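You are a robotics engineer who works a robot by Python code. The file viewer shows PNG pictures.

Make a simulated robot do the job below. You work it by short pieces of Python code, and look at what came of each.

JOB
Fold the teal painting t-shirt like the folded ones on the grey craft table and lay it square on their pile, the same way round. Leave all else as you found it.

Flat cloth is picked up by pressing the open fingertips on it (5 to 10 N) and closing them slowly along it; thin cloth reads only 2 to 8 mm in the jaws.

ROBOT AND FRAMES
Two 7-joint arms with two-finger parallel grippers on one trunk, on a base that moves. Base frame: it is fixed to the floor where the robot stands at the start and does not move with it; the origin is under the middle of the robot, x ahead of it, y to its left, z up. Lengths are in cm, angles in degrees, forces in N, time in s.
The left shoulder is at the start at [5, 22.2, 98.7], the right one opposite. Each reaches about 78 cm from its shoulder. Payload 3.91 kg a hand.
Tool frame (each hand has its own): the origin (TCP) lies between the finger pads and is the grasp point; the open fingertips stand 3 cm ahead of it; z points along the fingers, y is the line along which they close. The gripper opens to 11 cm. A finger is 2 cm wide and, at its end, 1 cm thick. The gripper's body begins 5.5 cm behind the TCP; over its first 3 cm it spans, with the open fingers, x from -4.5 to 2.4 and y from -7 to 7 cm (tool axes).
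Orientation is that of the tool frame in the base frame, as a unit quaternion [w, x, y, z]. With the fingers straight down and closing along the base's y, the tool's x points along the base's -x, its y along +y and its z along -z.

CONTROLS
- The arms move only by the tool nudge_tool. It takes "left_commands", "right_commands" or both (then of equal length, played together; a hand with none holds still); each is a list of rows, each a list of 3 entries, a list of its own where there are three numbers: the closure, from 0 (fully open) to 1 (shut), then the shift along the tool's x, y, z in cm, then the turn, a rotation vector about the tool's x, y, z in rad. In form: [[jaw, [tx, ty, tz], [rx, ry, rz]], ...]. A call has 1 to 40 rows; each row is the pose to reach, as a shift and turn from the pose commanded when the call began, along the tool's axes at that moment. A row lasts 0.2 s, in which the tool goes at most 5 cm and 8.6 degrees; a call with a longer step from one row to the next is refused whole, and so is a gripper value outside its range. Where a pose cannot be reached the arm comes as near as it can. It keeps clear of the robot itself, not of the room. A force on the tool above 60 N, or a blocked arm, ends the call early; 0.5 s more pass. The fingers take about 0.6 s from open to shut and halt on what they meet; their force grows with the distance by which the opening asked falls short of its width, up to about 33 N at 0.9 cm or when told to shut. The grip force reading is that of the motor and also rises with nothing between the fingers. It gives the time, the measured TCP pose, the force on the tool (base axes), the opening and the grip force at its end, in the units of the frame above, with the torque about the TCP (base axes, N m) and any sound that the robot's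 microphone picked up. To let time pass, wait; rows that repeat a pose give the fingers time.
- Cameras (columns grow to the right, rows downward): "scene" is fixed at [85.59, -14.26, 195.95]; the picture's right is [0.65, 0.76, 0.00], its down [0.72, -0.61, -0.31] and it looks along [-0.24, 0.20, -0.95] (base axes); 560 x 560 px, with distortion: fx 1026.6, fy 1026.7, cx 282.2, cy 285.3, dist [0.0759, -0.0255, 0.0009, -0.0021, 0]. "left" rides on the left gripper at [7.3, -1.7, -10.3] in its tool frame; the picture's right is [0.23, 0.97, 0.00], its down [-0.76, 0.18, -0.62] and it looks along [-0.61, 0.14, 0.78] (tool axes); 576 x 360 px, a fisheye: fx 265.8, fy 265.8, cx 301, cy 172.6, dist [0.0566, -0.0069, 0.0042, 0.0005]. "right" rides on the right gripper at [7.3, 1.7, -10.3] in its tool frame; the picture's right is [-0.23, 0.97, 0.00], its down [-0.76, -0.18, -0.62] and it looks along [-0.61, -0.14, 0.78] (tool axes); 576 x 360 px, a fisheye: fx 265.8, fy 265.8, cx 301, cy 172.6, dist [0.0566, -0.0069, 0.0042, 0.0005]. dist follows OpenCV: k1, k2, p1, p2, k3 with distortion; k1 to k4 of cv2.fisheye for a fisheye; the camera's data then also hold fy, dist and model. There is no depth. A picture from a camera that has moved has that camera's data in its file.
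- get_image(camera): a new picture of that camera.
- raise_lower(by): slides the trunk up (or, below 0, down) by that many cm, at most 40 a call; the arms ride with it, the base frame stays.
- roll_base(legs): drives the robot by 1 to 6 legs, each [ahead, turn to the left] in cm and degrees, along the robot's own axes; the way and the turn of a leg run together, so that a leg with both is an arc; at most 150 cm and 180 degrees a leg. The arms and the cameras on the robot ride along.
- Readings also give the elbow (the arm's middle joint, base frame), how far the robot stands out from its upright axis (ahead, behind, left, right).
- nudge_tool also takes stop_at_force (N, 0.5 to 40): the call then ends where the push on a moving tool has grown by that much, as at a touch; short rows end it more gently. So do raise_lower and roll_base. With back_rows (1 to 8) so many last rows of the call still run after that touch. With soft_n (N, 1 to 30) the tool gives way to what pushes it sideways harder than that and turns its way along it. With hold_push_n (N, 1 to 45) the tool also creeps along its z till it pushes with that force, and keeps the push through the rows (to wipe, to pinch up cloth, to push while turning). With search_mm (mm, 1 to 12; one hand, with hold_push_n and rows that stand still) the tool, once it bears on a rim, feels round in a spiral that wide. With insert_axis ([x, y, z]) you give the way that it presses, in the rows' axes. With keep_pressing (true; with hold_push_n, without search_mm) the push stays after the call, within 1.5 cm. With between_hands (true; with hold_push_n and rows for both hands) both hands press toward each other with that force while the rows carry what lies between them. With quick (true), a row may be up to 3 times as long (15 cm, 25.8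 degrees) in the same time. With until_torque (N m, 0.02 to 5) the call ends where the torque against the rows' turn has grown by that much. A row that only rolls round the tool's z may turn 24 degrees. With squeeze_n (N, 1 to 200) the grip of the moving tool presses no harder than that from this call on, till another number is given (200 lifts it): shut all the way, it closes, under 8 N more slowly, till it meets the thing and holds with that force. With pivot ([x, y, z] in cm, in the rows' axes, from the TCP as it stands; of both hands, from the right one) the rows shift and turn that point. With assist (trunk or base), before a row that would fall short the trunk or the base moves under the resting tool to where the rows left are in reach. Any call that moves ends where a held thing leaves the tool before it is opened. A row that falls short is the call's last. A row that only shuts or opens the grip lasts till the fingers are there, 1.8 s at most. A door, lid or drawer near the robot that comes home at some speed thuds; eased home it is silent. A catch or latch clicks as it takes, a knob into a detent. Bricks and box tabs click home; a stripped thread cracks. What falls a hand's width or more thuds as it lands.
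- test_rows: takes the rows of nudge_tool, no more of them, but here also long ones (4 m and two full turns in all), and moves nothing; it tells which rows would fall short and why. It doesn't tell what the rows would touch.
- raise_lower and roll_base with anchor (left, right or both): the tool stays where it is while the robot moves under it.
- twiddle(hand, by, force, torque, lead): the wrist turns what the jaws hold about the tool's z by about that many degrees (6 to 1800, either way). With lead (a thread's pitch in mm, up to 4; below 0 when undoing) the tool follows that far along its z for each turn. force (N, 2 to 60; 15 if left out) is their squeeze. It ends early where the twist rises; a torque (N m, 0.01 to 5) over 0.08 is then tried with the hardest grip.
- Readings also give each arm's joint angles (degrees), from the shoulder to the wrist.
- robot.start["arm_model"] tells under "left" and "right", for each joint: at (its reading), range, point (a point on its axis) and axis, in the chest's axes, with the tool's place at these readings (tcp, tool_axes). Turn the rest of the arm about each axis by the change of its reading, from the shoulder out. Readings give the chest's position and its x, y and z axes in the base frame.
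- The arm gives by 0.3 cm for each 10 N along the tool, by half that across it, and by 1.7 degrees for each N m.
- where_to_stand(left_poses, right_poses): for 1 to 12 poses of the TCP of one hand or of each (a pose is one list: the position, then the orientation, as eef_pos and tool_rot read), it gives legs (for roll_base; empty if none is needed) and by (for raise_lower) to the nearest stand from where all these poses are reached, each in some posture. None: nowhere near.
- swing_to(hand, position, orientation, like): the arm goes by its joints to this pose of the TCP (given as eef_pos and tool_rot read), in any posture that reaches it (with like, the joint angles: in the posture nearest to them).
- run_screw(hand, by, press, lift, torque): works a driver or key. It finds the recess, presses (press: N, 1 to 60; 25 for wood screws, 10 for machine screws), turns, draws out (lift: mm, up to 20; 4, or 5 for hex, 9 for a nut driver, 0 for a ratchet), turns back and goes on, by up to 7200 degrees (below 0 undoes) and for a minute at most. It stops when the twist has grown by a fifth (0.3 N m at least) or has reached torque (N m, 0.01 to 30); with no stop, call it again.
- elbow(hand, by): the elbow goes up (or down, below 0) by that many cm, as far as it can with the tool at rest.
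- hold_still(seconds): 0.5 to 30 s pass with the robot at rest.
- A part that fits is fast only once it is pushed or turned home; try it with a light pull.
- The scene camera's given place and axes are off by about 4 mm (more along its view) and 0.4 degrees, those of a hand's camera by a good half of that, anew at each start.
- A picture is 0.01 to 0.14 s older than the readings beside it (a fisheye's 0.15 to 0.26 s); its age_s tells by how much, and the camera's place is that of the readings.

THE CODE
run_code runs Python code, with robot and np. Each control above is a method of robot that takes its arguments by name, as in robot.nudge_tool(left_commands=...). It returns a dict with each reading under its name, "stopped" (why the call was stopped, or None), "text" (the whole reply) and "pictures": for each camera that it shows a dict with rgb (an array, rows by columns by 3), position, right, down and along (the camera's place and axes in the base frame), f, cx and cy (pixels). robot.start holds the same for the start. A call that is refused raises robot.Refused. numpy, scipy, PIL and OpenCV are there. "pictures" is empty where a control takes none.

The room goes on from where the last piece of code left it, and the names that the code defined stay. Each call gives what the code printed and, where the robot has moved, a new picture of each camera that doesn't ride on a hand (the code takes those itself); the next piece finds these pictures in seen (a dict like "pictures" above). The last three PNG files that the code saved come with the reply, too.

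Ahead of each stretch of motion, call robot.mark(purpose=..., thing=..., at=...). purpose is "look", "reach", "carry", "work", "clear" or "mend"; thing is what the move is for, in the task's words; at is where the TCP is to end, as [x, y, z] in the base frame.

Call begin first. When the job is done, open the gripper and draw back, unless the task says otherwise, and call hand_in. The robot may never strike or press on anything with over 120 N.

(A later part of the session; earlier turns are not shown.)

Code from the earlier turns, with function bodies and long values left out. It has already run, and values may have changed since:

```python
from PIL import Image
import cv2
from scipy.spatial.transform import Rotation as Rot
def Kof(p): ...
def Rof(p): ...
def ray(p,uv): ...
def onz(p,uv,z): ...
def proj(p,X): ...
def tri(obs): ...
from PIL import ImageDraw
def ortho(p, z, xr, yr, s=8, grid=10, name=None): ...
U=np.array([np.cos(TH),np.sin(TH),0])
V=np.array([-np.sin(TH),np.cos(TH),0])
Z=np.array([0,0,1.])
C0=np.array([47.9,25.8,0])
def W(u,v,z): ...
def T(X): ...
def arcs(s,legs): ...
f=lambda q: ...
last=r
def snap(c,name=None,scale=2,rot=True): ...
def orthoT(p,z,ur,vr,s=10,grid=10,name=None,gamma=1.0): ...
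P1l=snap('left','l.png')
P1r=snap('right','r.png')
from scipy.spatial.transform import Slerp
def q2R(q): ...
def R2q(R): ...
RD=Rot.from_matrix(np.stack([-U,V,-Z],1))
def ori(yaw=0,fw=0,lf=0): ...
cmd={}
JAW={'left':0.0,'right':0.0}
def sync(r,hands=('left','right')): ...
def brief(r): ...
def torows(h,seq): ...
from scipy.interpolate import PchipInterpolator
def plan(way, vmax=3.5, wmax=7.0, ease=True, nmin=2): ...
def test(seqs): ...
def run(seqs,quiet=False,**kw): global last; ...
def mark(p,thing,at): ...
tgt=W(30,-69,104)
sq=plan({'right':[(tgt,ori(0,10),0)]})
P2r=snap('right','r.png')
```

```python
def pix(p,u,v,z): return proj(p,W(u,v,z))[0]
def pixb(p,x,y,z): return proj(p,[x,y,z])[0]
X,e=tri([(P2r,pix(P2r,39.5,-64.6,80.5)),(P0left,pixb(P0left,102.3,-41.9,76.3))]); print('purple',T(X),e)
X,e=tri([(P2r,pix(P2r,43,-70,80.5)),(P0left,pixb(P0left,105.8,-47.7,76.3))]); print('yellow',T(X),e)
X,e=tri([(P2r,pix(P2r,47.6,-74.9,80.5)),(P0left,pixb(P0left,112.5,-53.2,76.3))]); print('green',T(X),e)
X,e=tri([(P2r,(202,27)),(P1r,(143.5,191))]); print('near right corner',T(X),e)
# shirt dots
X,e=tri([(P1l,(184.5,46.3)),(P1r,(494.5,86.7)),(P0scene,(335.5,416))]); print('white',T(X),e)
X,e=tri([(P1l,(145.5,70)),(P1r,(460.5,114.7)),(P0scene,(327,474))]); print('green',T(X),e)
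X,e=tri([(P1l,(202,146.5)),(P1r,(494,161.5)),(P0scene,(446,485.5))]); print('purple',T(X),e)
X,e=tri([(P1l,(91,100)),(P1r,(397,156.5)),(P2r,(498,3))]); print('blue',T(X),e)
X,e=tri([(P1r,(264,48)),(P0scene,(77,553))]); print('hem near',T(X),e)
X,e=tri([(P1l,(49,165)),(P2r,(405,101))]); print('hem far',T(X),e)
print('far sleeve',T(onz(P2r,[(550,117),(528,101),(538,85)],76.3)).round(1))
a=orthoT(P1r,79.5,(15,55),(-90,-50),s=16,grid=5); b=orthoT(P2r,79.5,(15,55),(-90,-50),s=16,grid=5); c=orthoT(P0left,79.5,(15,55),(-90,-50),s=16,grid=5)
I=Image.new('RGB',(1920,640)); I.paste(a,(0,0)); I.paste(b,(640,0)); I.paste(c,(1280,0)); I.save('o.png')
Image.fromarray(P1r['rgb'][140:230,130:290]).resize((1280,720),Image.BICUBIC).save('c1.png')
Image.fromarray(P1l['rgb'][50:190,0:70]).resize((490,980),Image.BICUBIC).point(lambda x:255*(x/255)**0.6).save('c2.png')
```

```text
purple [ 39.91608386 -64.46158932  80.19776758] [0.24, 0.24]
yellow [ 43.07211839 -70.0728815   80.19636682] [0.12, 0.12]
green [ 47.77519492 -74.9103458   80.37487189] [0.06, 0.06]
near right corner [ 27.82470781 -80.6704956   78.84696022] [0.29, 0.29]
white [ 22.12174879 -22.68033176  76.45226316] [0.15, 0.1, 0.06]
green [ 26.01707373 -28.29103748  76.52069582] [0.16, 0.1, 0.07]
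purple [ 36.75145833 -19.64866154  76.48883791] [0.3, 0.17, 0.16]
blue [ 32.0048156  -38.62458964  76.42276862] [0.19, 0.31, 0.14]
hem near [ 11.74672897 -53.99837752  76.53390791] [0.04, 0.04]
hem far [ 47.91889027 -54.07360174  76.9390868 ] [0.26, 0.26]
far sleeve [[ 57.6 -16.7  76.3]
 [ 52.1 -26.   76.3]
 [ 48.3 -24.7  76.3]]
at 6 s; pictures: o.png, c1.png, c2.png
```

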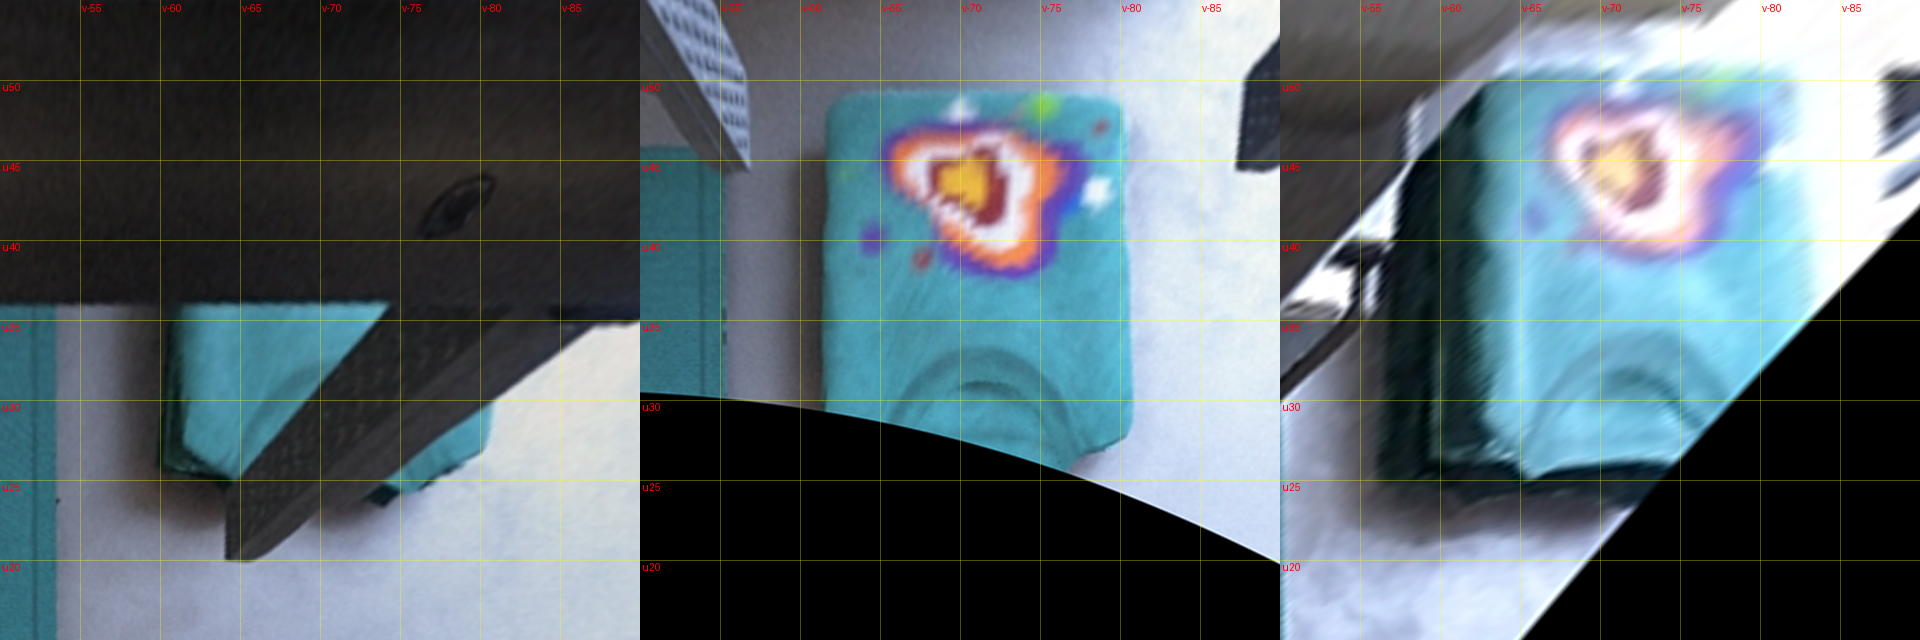

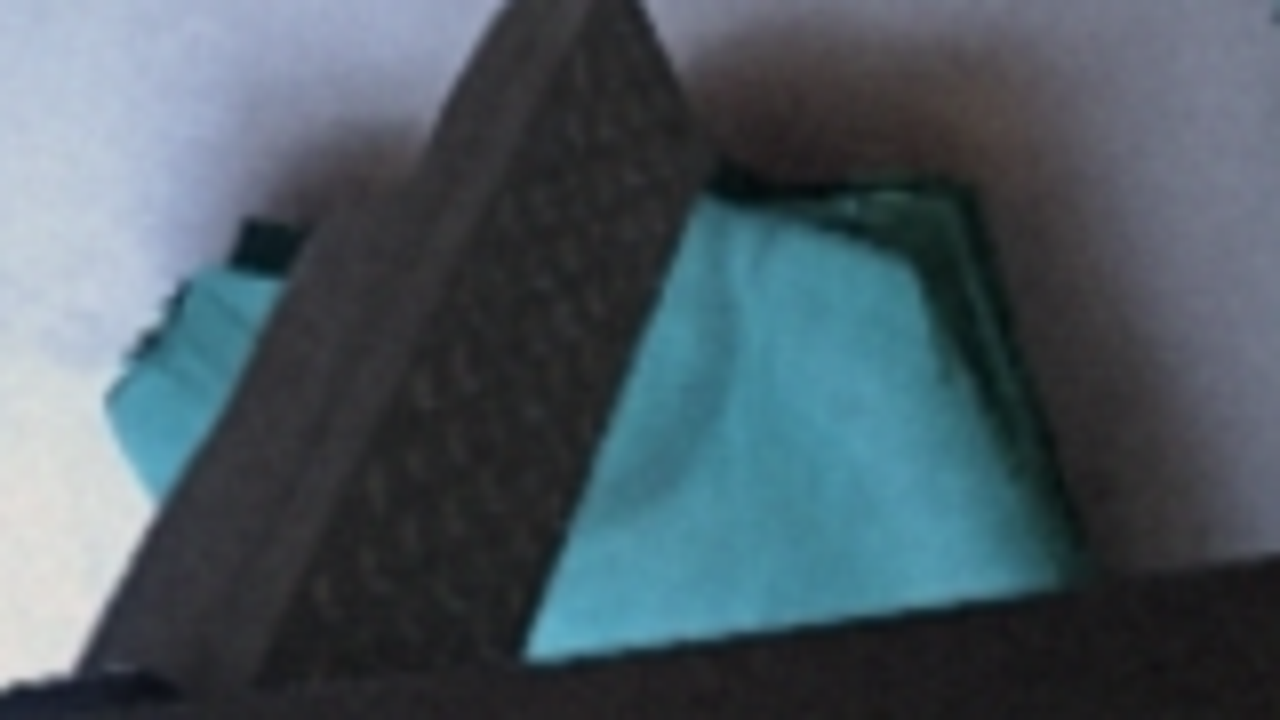

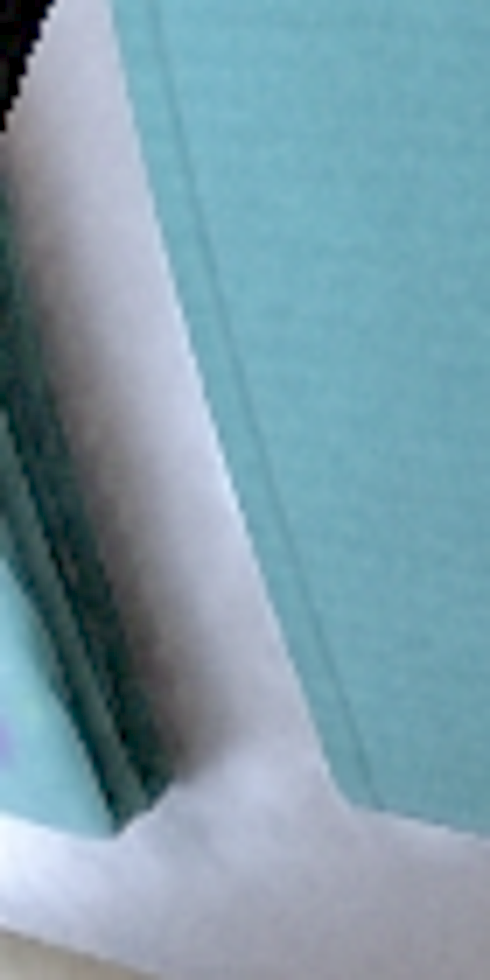

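```python
AM=robot.start['arm_model']
def fk(h,q,chest=None):
    m=AM[h]; R=Rot.identity(); t=np.zeros(3); pts=[]
    for i in range(7):
        a=np.array(m['axis'][i]); a/=np.linalg.norm(a); p=np.array(m['point'][i])
        pts.append(R.apply(p)+t)
        Ri=Rot.from_rotvec(a*np.radians(q[i]-m['at'][i]))
        t=R.apply(p-Ri.apply(p))+t; R=R*Ri
    tcp=R.apply(m['tcp'])+t; Rt=R*Rot.from_matrix(np.array(m['tool_axes']).T)
    cp,cR=chest if chest else (np.array(last['chest position']),Rot.from_matrix(np.array(last['chest axes']).T))
    return cp+cR.apply(tcp),cR*Rt,cp+cR.apply(np.array(pts))
from scipy.optimize import least_squares
def ik(h,p,R,q0,chest=None,w=0.01):
    rg=np.array(AM[h]['range']); q0=np.clip(q0,rg[:,0]+1,rg[:,1]-1)
    def f(q):
        a,b,_=fk(h,q,chest); return np.r_[a-p,np.degrees((b.inv()*R).as_rotvec())*0.4,w*(q-q0)]
    s=least_squares(f,q0,bounds=(rg[:,0]+0.5,rg[:,1]-0.5)); return s.x,np.linalg.norm(s.fun[:6])
print(fk('right',last['right_joint angles'])[0],last['right_eef_pos'])
J=[(20.1,92,0),(20.1,79.3,0),(20,84,0),(14,100,25),(3,116,45),(28.5,96.5,30),(10,79.5,42)]
seq=[(W(u,-9.3,z),ori(-90,f),0.5) for u,z,f in J]
r=robot.test_rows(left_commands=torows('left',seq)); print(r['text'])
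for h,v,yw,q in (('left',-9.3,-90,[132,45,-111,95,119,-97,-44]),('right',-52.3,90,[134,48,-105,100,123,-97,-28])):
    for u,z,f in J:
        q,e=ik(h,W(u,v,z),ori(yw,f),np.array(q,float)); print(h,u,z,f,q.round(0),round(e,2),T(fk(h,q)[2][3]).round(0))
```

```text
[ 84.69135784 -39.84156682 104.03321782] [84.68, -39.88, 103.97]
left hand would fall short: row 7 (row 7: joint 4 at its end (1 is at the shoulder); short by 8.3 cm and 4.0 degrees; the last pose is in reach with the trunk moved by 15.0 cm; with assist the robot looks for a place from which the rows are in reach)
left 20.1 92 0 [ 126.   47. -114.  103.  114.  -88.  -40.] 0.01 [  0.  12. 111.]
left 20.1 79.3 0 [ 114.   47. -121.  108.  101.  -73.  -36.] 0.01 [  2.  12. 106.]
left 20 84 0 [ 119.   48. -118.  108.  106.  -79.  -37.] 0.0 [  1.  12. 108.]
left 14 100 25 [ 142.   59. -106.  127.  106.  -88.  -25.] 0.01 [ -7.  16. 112.]
left 3 116 45 [ 166.   59.  -89.  123.  119. -104.  -23.] 0.01 [-14.  16. 115.]
left 28.5 96.5 30 [ 127.   48. -111.  104.   91.  -74.  -35.] 0.02 [ -0.  12. 111.]
left 10 79.5 42 [ 106.   64. -120.  143.   45.  -72.   -1.] 5.87 [ -3.  17. 102.]
right 20.1 92 0 [ 124.   48. -111.  104.  113.  -90.  -38.] 0.0 [  1. -74. 110.]
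right 20.1 79.3 0 [ 111.   49. -118.  109.  100.  -75.  -34.] 0.01 [  3. -74. 106.]
right 20 84 0 [ 116.   49. -115.  109.  105.  -81.  -35.] 0.0 [  2. -74. 107.]
right 14 100 25 [ 139.   60. -102.  127.  105.  -90.  -23.] 0.01 [ -6. -78. 111.]
right 3 116 45 [ 164.   58.  -85.  123.  119. -106.  -20.] 0.01 [-12. -77. 115.]
right 28.5 96.5 30 [ 126.   49. -108.  105.   90.  -76.  -34.] 0.02 [  0. -74. 110.]
right 10 79.5 42 [ 104.   63. -118.  143.   46.  -74.    1.] 6.15 [ -2. -79. 101.]
at 6 s; pictures: scene
```

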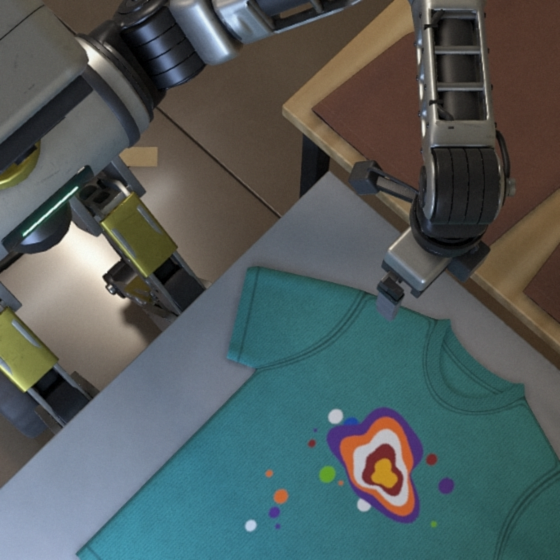

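```python
mark('reach','teal painting t-shirt',W(20.1,-52.3,79.3))
last=robot.raise_lower(by=13); sync(last); brief(last)
tp=W(20.1,-52.3,104); tR=ori(90,0)
q,e=ik('right',tp,tR,np.array([124,48,-111,104,113,-90,-38.])); print(q.round(0),e)
try:
    last=robot.swing_to(hand='right',position=[float(a) for a in tp],orientation=R2q(tR),like=[float(a) for a in q]); sync(last); brief(last)
except robot.Refused as ex: print('refused',ex)
P3r=snap('right','r.png')
```

```text
t 8.3 stopped None
left uvz [ 20.46  -8.21 111.8 ] F [2.7, 0.5, 0.3] w 11.0 g 0.1 q [132.0, 45.0, -111.3, 95.2, 119.4, -97.4, 46.5] elb [ -1.  11. 126.]
right uvz [ 30.07 -69.   116.94] F [2.4, 2.0, 1.4] w 11.0 g 0.1 q [128.0, 46.9, -108.0, 61.3, -75.0, 101.8, -166.8] elb [  0. -74. 125.]
[ 123.   48. -111.  105.  112.  -89.  -37.] 0.0007913386273904027
t 14.2 stopped None
left uvz [ 20.44  -8.23 111.87] F [1.4, 1.4, 2.9] w 11.0 g 0.1 q [132.0, 45.0, -111.2, 95.1, 119.4, -97.4, 46.5] elb [ -1.  11. 126.]
right uvz [ 20.15 -52.27 104.02] F [4.1, 0.8, -0.8] w 11.0 g 0.0 q [120.0, 49.0, -106.9, 104.8, 110.1, -91.1, -36.3] elb [  2. -74. 122.]
at 14 s; pictures: scene, r.png
```

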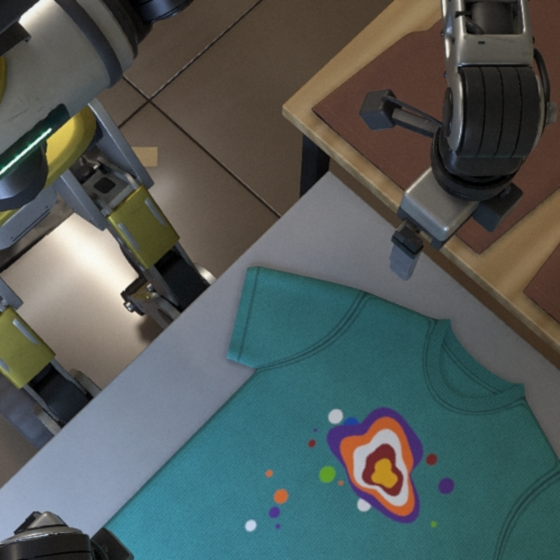

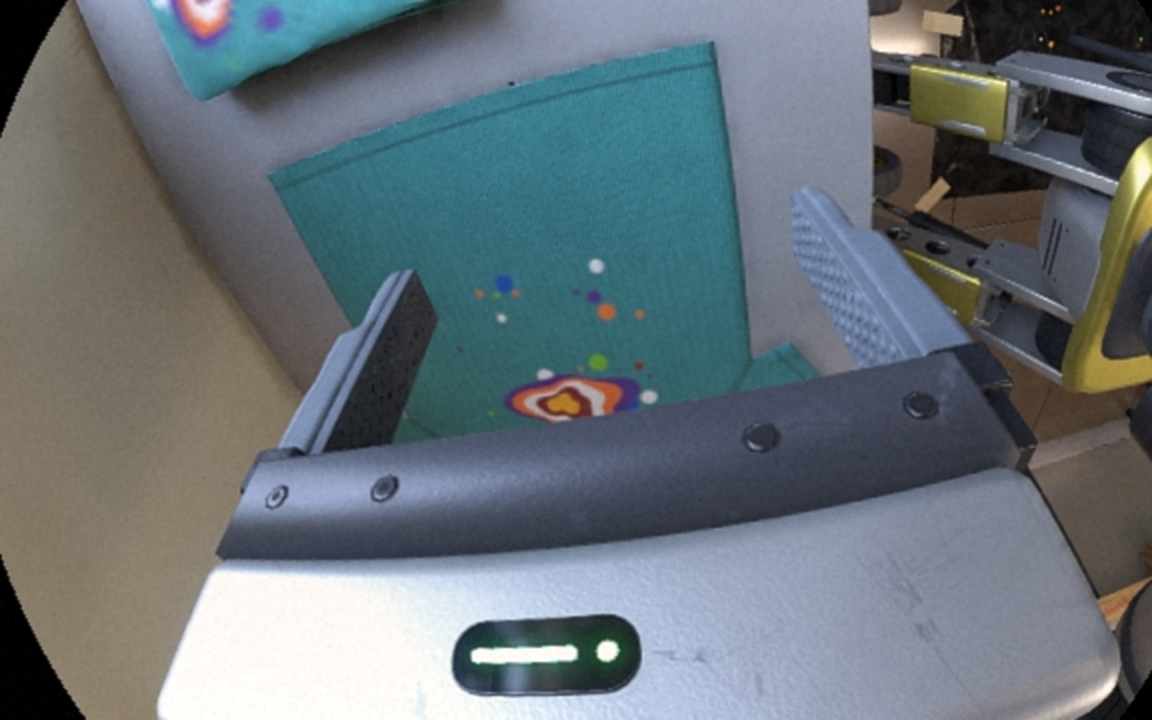

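```python
UL=20.1; VL=-9.3; VR=-52.3
sq=plan({'left':[(W(UL,VL,86),ori(-90),0.5),(W(UL,VL,80.6),ori(-90),0.5)],'right':[(W(UL,VR,86),ori(90),0.5),(W(UL,VR,80.6),ori(90),0.5)]})
mark('reach','teal painting t-shirt',W(UL,VL,79.3))
run(sq)
P4l=snap('left','l.png'); P4r=snap('right','r.png')
```

```text
t 18.2 stopped None
left uvz [20.09 -9.32 80.56] F [0.7, 2.0, 1.3] w 5.41 g 0.1 q [95.6, 45.2, -120.3, 103.4, 88.0, -63.7, -32.7] elb [  5.  11. 112.]
right uvz [ 20.04 -52.37  80.56] F [2.4, 0.7, 1.9] w 5.42 g 0.1 q [96.8, 45.5, -121.8, 104.5, 88.0, -62.9, -31.3] elb [  5. -73. 113.]
  > left joints allow a turn about the tool's z of: [140.0, -200.0]
  > right joints allow a turn about the tool's z of: [200.0, -140.0]
at 18 s; pictures: scene, l.png, r.png
```

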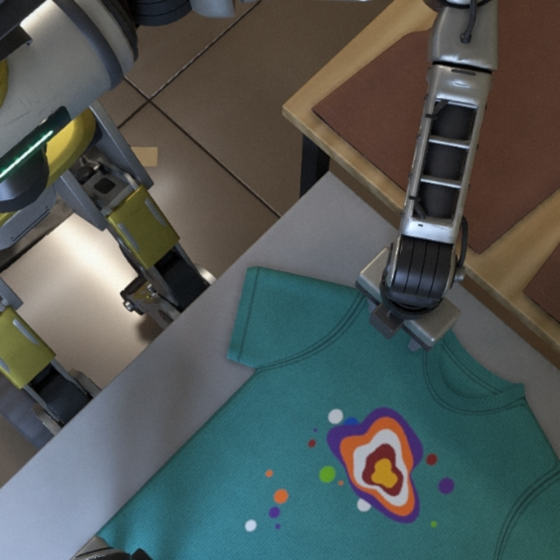

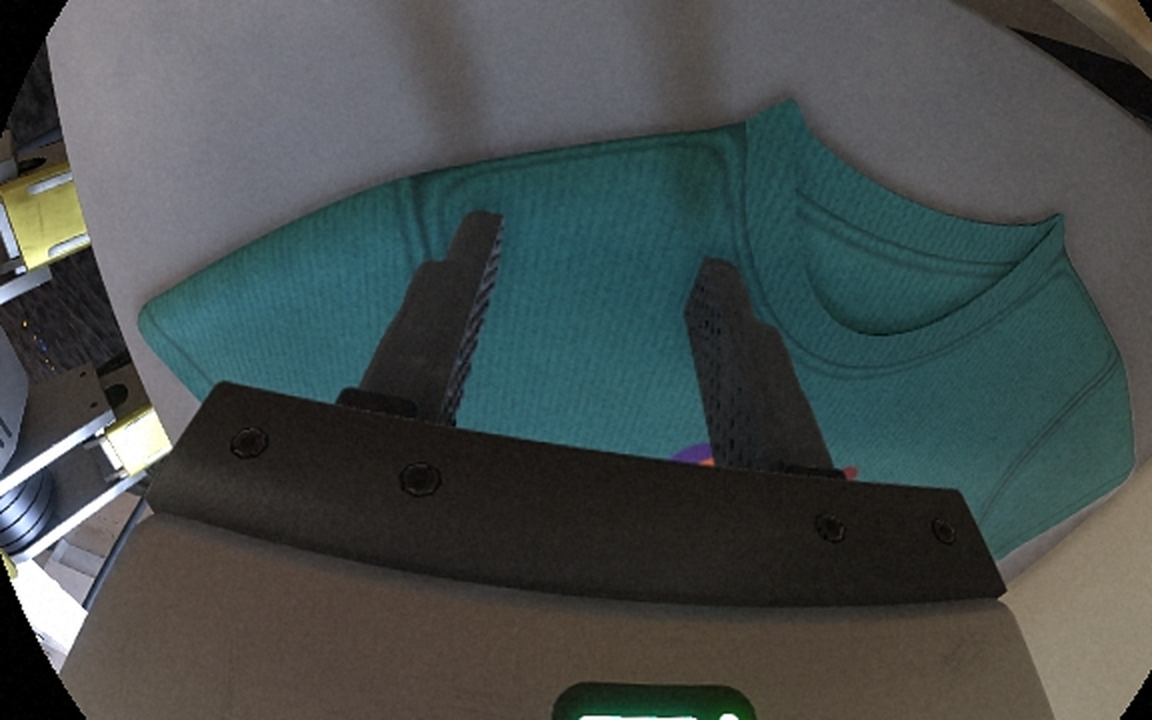

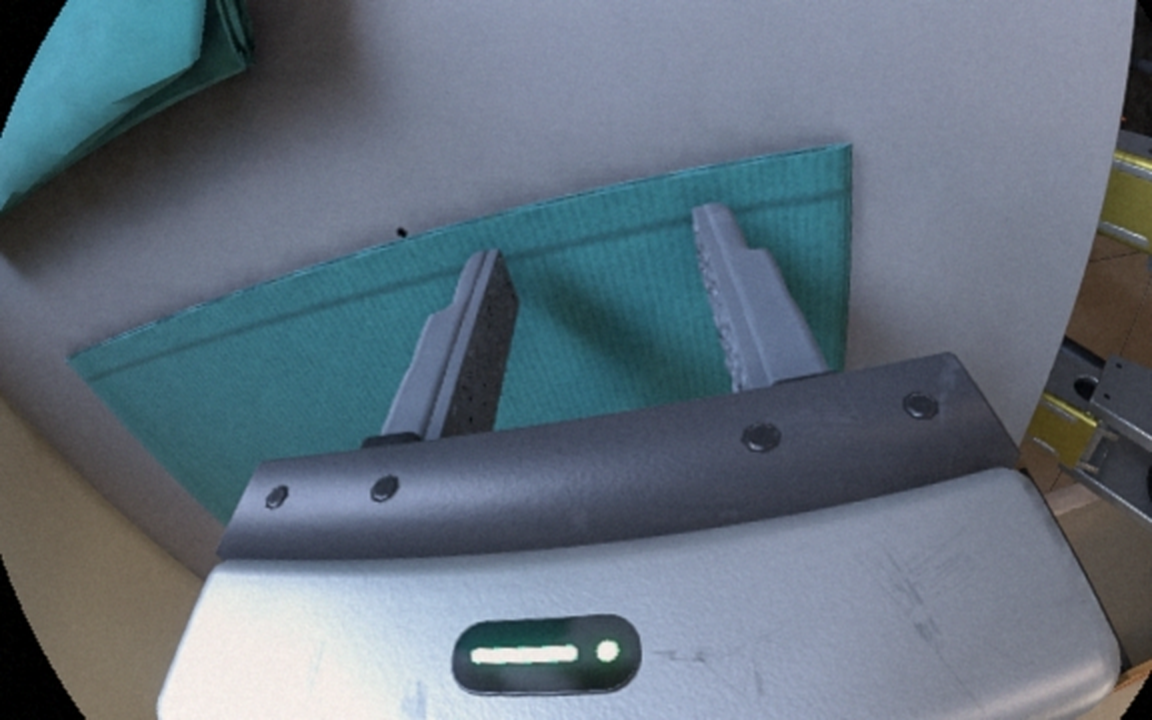

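```python
print('shoulder edge',T(onz(P4l,[(205,87),(250,78),(330,66),(372,61),(396,50)],76.3)).round(2))
print('hem edge',T(onz(P4r,[(425,72),(340,86),(250,107),(34,179)],76.3)).round(2))
print(tri([(P4r,(201,116)),(P3r,(256,42)),(P1r,(290,142))]))
mark('work','teal painting t-shirt',W(UL,VL,79.2))
def still(js): return {h:[(cmd[h][0],cmd[h][1],j) for j in js] for h in ('left','right')}
r=run(still([0.5]*8),hold_push_n=8,keep_pressing=True)
```

```text
shoulder edge [[13.96 -8.26 76.3 ]
 [16.58 -7.22 76.3 ]
 [20.82 -5.53 76.3 ]
 [23.01 -4.6  76.3 ]
 [24.11 -3.58 76.3 ]]
hem edge [[ 12.19 -54.04  76.3 ]
 [ 17.32 -54.05  76.3 ]
 [ 22.74 -53.98  76.3 ]
 [ 47.27 -53.81  76.3 ]]
(array([ 79.28897167, -25.46065299,  75.87690529]), [0.05, 0.18, 0.22])
t 20.1 stopped None
left uvz [20.11 -9.34 79.52] F [-0.1, 0.2, 1.3] w 5.41 g 0.0 q [94.2, 44.7, -120.5, 102.5, 87.0, -62.6, -32.6] elb [  5.  11. 112.]
right uvz [ 20.03 -52.37  79.73] F [2.6, -0.1, 2.7] w 5.42 g 0.1 q [95.6, 45.1, -122.0, 103.8, 87.2, -62.0, -31.2] elb [  5. -73. 112.]
  > left joints allow a turn about the tool's z of: [140.0, -200.0]
  > right joints allow a turn about the tool's z of: [200.0, -140.0]
at 20 s; pictures: scene
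```

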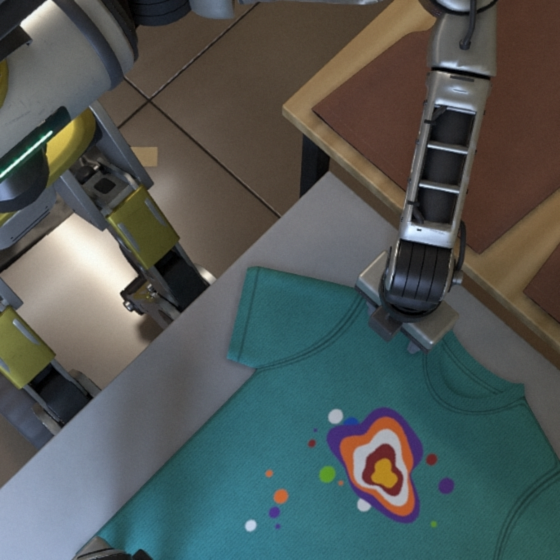

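```python
r=run(still([0.5]*10),hold_push_n=8,keep_pressing=True)
```

```text
t 22.3 stopped None
left uvz [20.11 -9.36 79.2 ] F [0.9, 1.4, 8.2] w 5.41 g 0.1 q [93.7, 44.5, -120.5, 102.3, 86.4, -62.1, -32.4] elb [  5.  11. 112.]
right uvz [ 20.05 -52.34  79.24] F [1.2, -1.1, 7.5] w 5.42 g 0.0 q [94.8, 44.7, -122.0, 103.2, 86.7, -61.6, -31.1] elb [  5. -73. 112.]
  > left joints allow a turn about the tool's z of: [140.0, -200.0]
  > right joints allow a turn about the tool's z of: [200.0, -140.0]
at 22 s; pictures: scene
```

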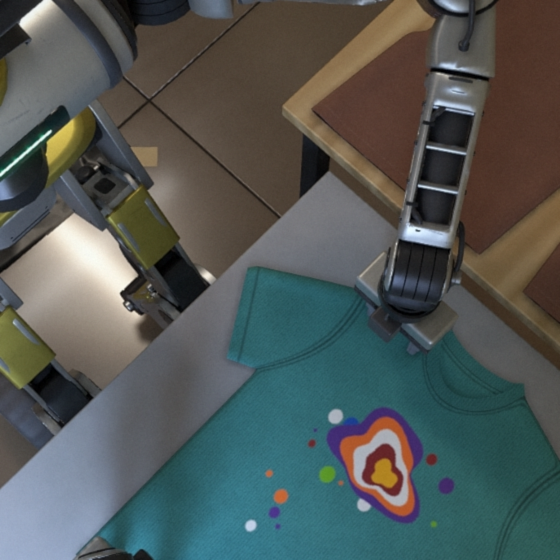

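```python
r=run(still(list(np.linspace(0.55,1,10))+[1,1]),hold_push_n=8)
P5l=snap('left','l.png'); P5r=snap('right','r.png')
```

```text
t 36.1 stopped None
left uvz [20.15 -9.4  79.21] F [0.8, 1.6, 7.0] w 0.65 g 3.8 q [93.2, 44.7, -119.8, 102.1, 86.3, -62.5, -32.5] elb [  5.  11. 112.]
right uvz [ 20.04 -52.29  79.25] F [1.9, -1.2, 8.1] w 0.42 g 33.1 q [94.7, 45.0, -121.8, 103.7, 85.9, -61.4, -30.8] elb [  5. -73. 112.]
  > left joints allow a turn about the tool's z of: [140.0, -200.0]
  > right joints allow a turn about the tool's z of: [200.0, -140.0]
at 37 s; pictures: scene, l.png, r.png
```

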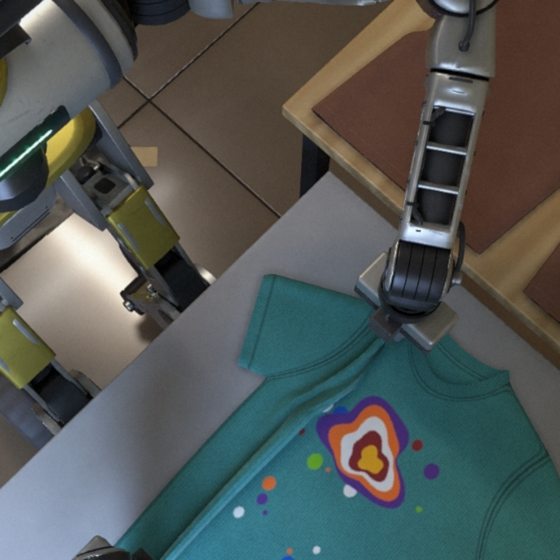

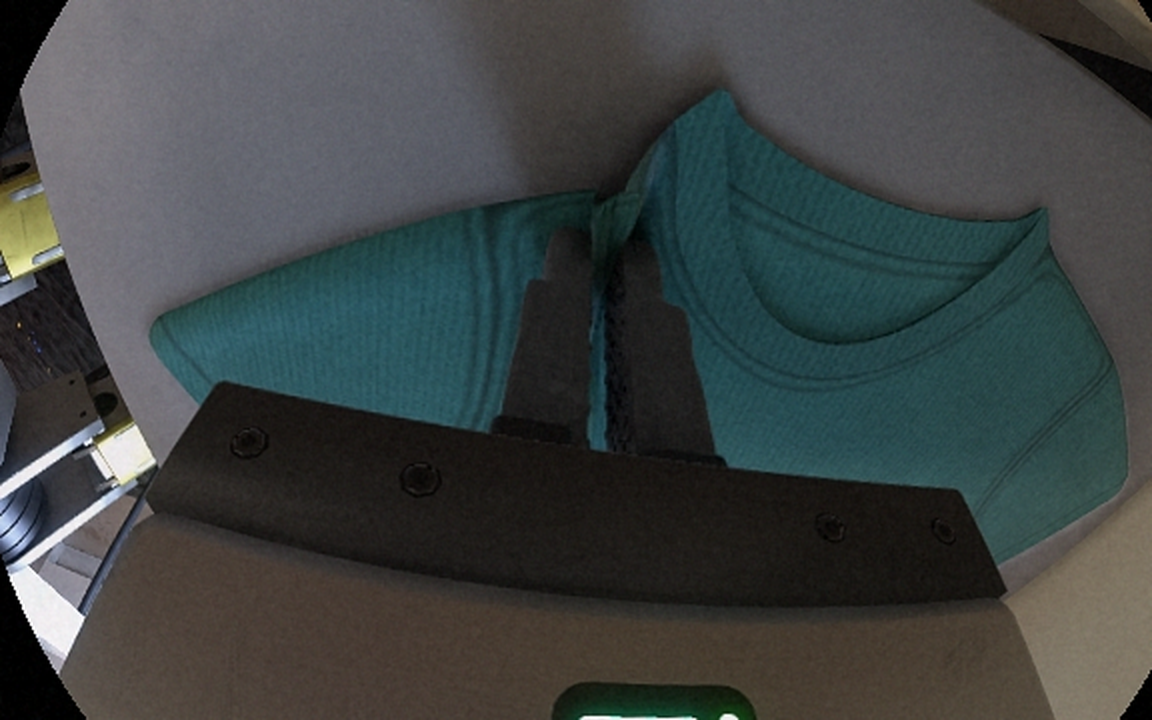

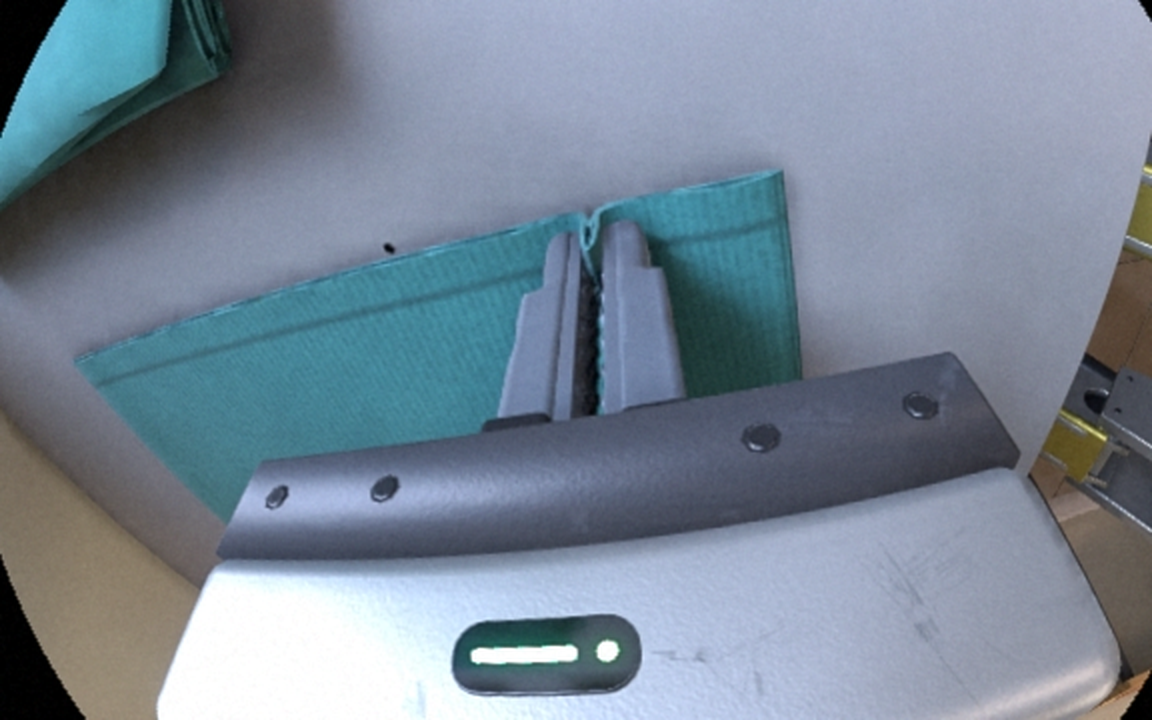

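```python
r=robot.get_image(camera='left'); print(r['text'])
Image.fromarray(r['pictures']['left']['rgb'][70:200,240:370]).resize((910,910),Image.BICUBIC).point(lambda x:255*(x/255)**0.6).save('c1.png')
Image.fromarray(P5r['rgb'][70:200,230:360]).resize((910,910),Image.BICUBIC).save('c2.png')
```

```text
taken
at 37 s; pictures: c1.png, c2.png
```

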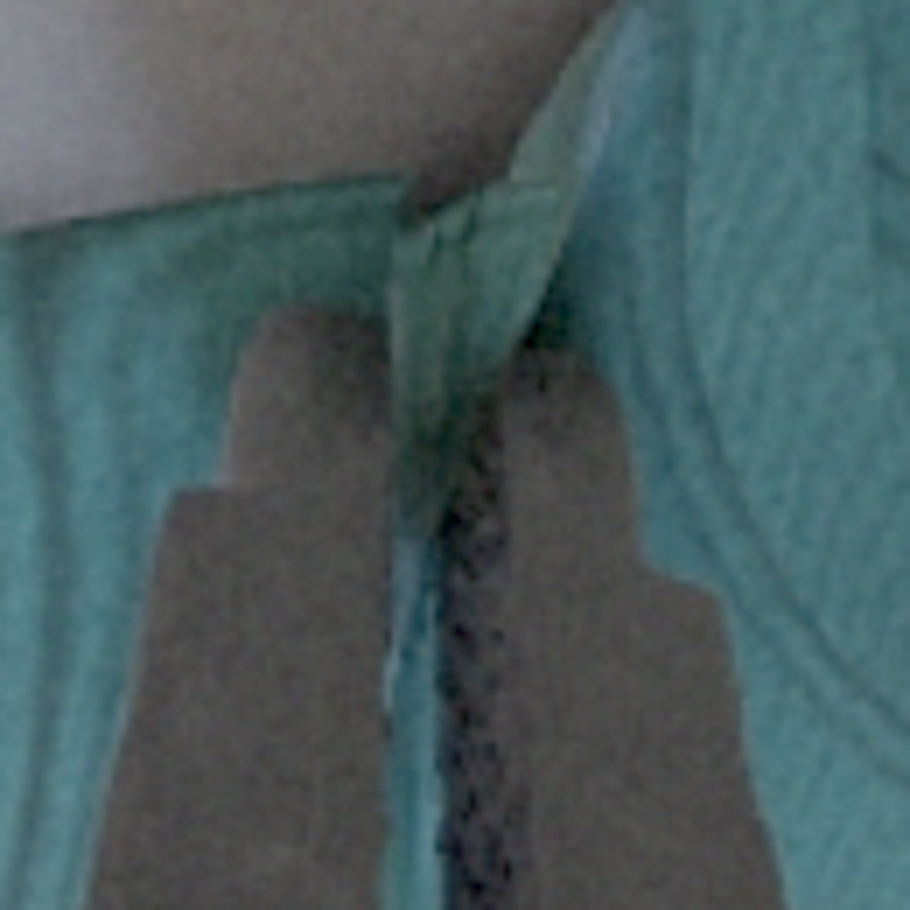

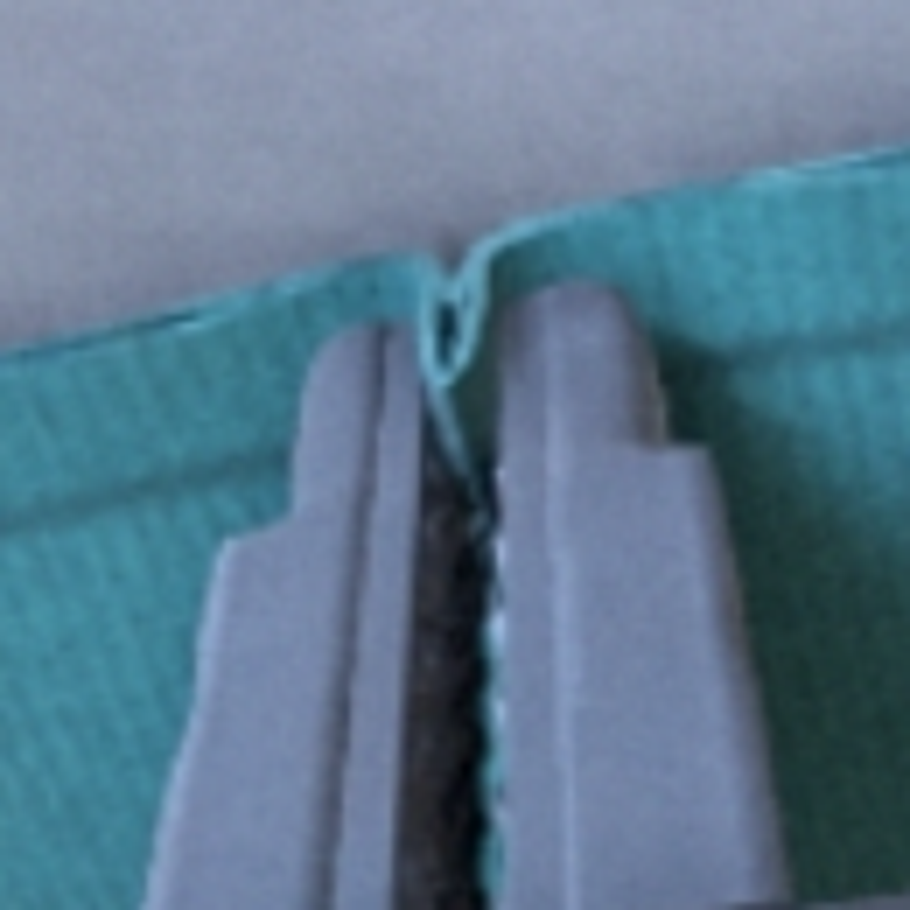

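```python
VL2=VL+0.2; VR2=VR-0.2
def both(pts,j=1.0,vl=None,vr=None):
    vl=VL2 if vl is None else vl; vr=VR2 if vr is None else vr
    return {'left':[(W(u,vl,z),ori(-90,f),j) for u,z,f in pts],'right':[(W(u,vr,z),ori(90,f),j) for u,z,f in pts]}
mark('work','teal painting t-shirt',W(6,VL,116))
r=run(plan(both([(20.1,82,0),(19.5,90,4)]),vmax=2.0))
P6l=snap('left','l.png'); P6r=snap('right','r.png')
```

```text
t 38.8 stopped None
left uvz [19.4  -9.11 89.55] F [0.4, 1.5, 0.3] w 0.61 g 3.5 q [106.0, 51.5, -115.3, 113.1, 90.6, -72.6, -30.8] elb [  2.  13. 116.]
right uvz [ 19.57 -52.54  89.61] F [2.5, 0.4, -1.2] w 0.42 g 33.2 q [107.4, 51.2, -116.8, 112.8, 92.3, -72.2, -30.4] elb [  2. -75. 116.]
  > left joints allow a turn about the tool's z of: [140.0, -200.0]
  > right joints allow a turn about the tool's z of: [200.0, -140.0]
at 39 s; pictures: scene, l.png, r.png
```

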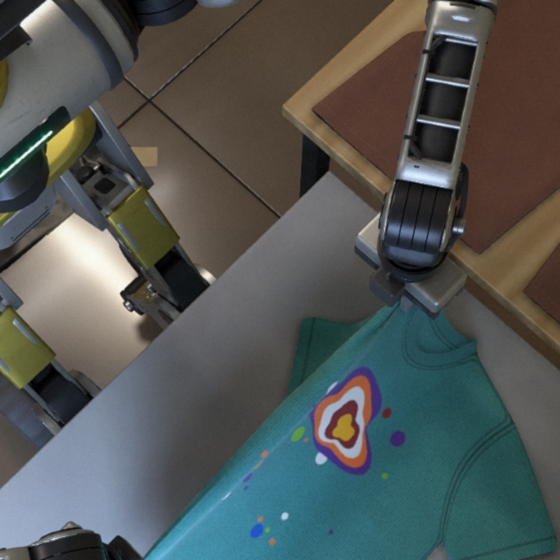

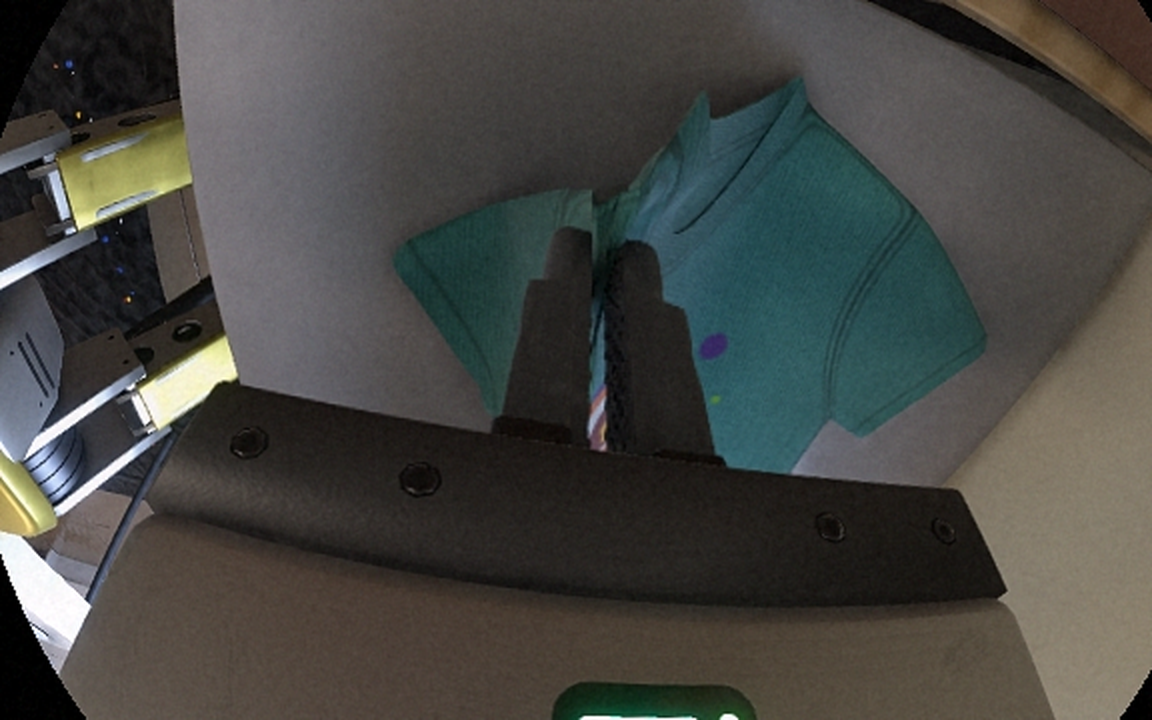

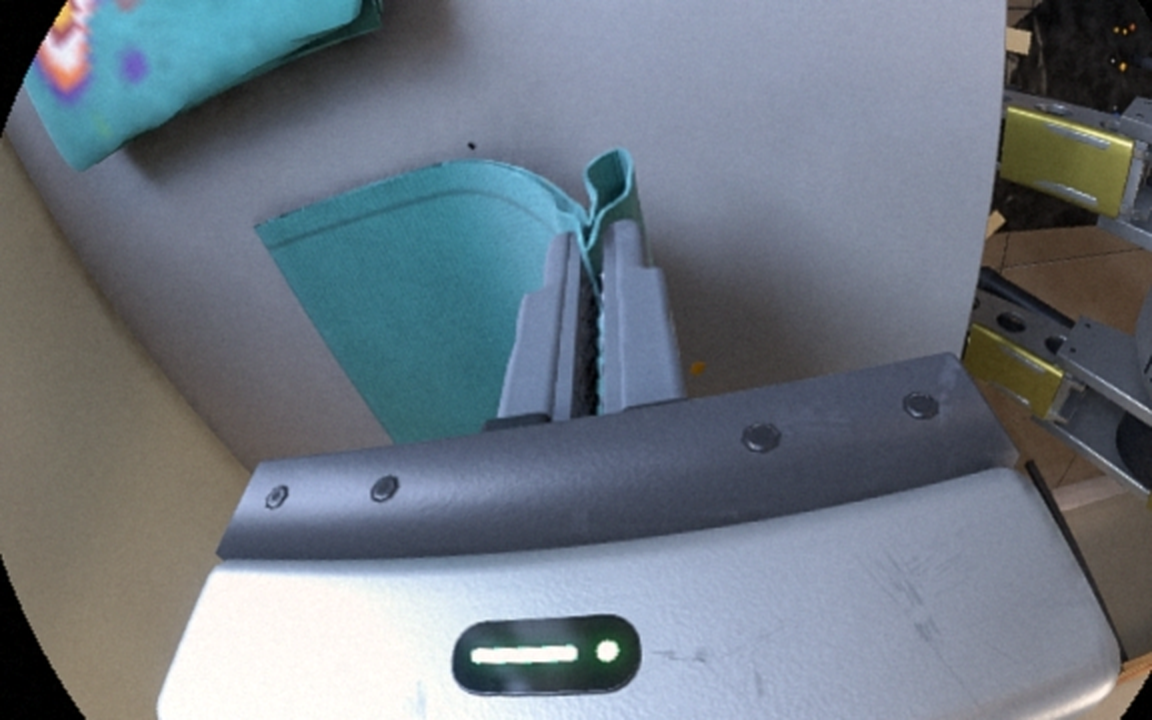

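```python
sq=plan(both([(15,104,15),(7,117,30)]),vmax=2.6); 
r=run(sq)
P7l=snap('left','l.png'); P7r=snap('right','r.png')
```

```text
t 42.2 stopped None
left uvz [  6.94  -9.08 116.54] F [2.0, 1.0, -0.4] w 0.61 g 4.0 q [146.3, 64.6, -90.8, 134.6, 114.3, -97.9, -18.9] elb [-10.  17. 123.]
right uvz [  7.35 -52.52 116.75] F [0.1, 1.1, -2.0] w 0.42 g 32.7 q [146.8, 63.5, -91.5, 133.7, 114.8, -98.4, -17.7] elb [ -9. -79. 124.]
  > left joints allow a turn about the tool's z of: [150.0, -190.0]
  > right joints allow a turn about the tool's z of: [190.0, -160.0]
at 43 s; pictures: scene, l.png, r.png
```

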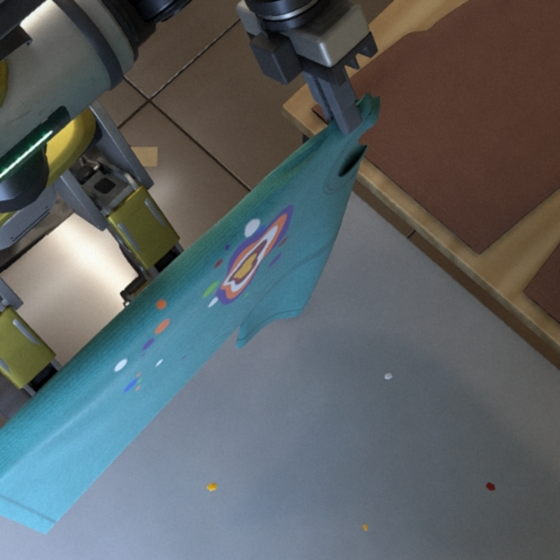

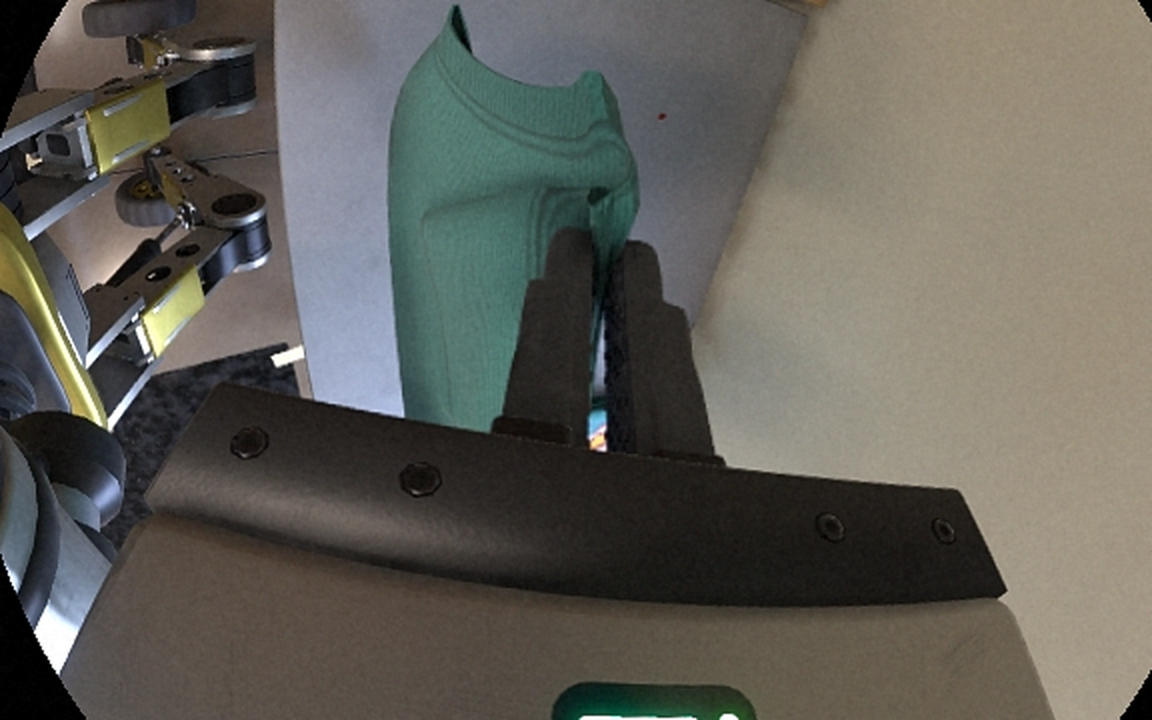

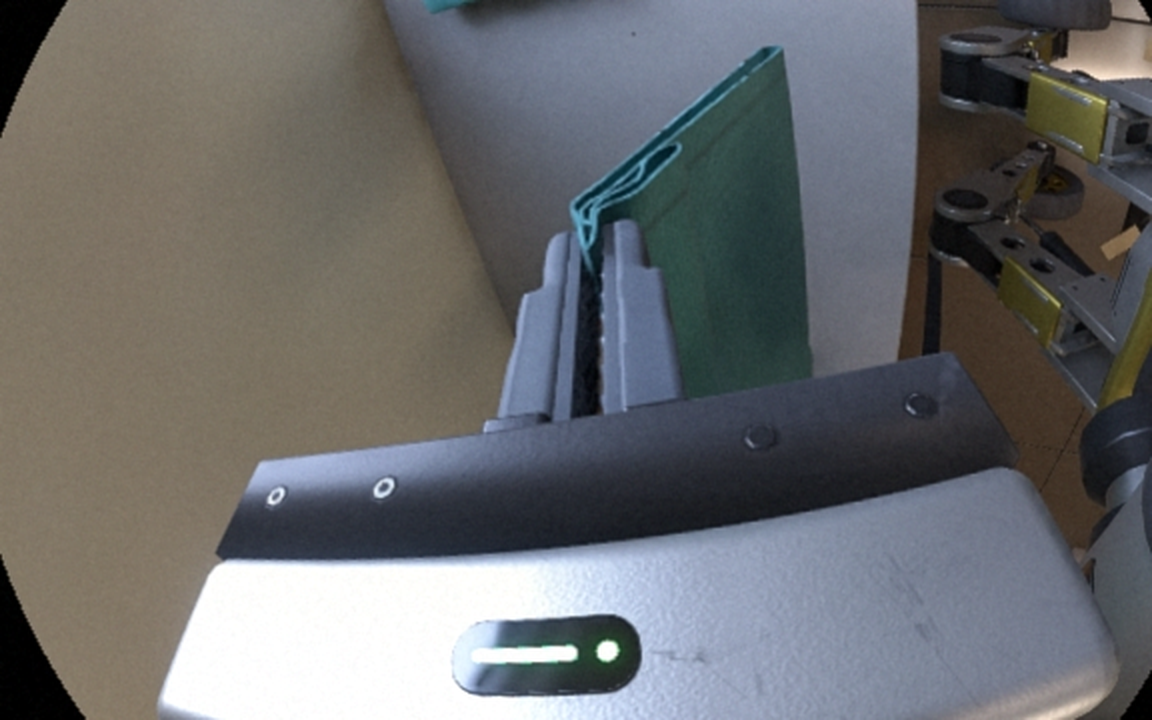

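```python
P7s=snap('scene','s.png')
X,e=tri([(P7r,(387,24)),(P7s,(48,533))]); print('hem corner',T(X).round(1),e)
for z in (77,79,81,83,85): print(z,T(onz(P7s,[(299,316),(240,347)],z)).round(1).tolist())
```

```text
hem corner [ 10.1 -53.6  87.6] [0.22, 0.22]
77 [[10.6, -17.0, 77.0], [8.2, -24.7, 77.0]]
79 [[11.0, -17.4, 79.0], [8.7, -25.0, 79.0]]
81 [[11.4, -17.9, 81.0], [9.1, -25.3, 81.0]]
83 [[11.8, -18.3, 83.0], [9.5, -25.6, 83.0]]
85 [[12.2, -18.8, 85.0], [9.9, -25.9, 85.0]]
at 44 s; pictures: s.png
```

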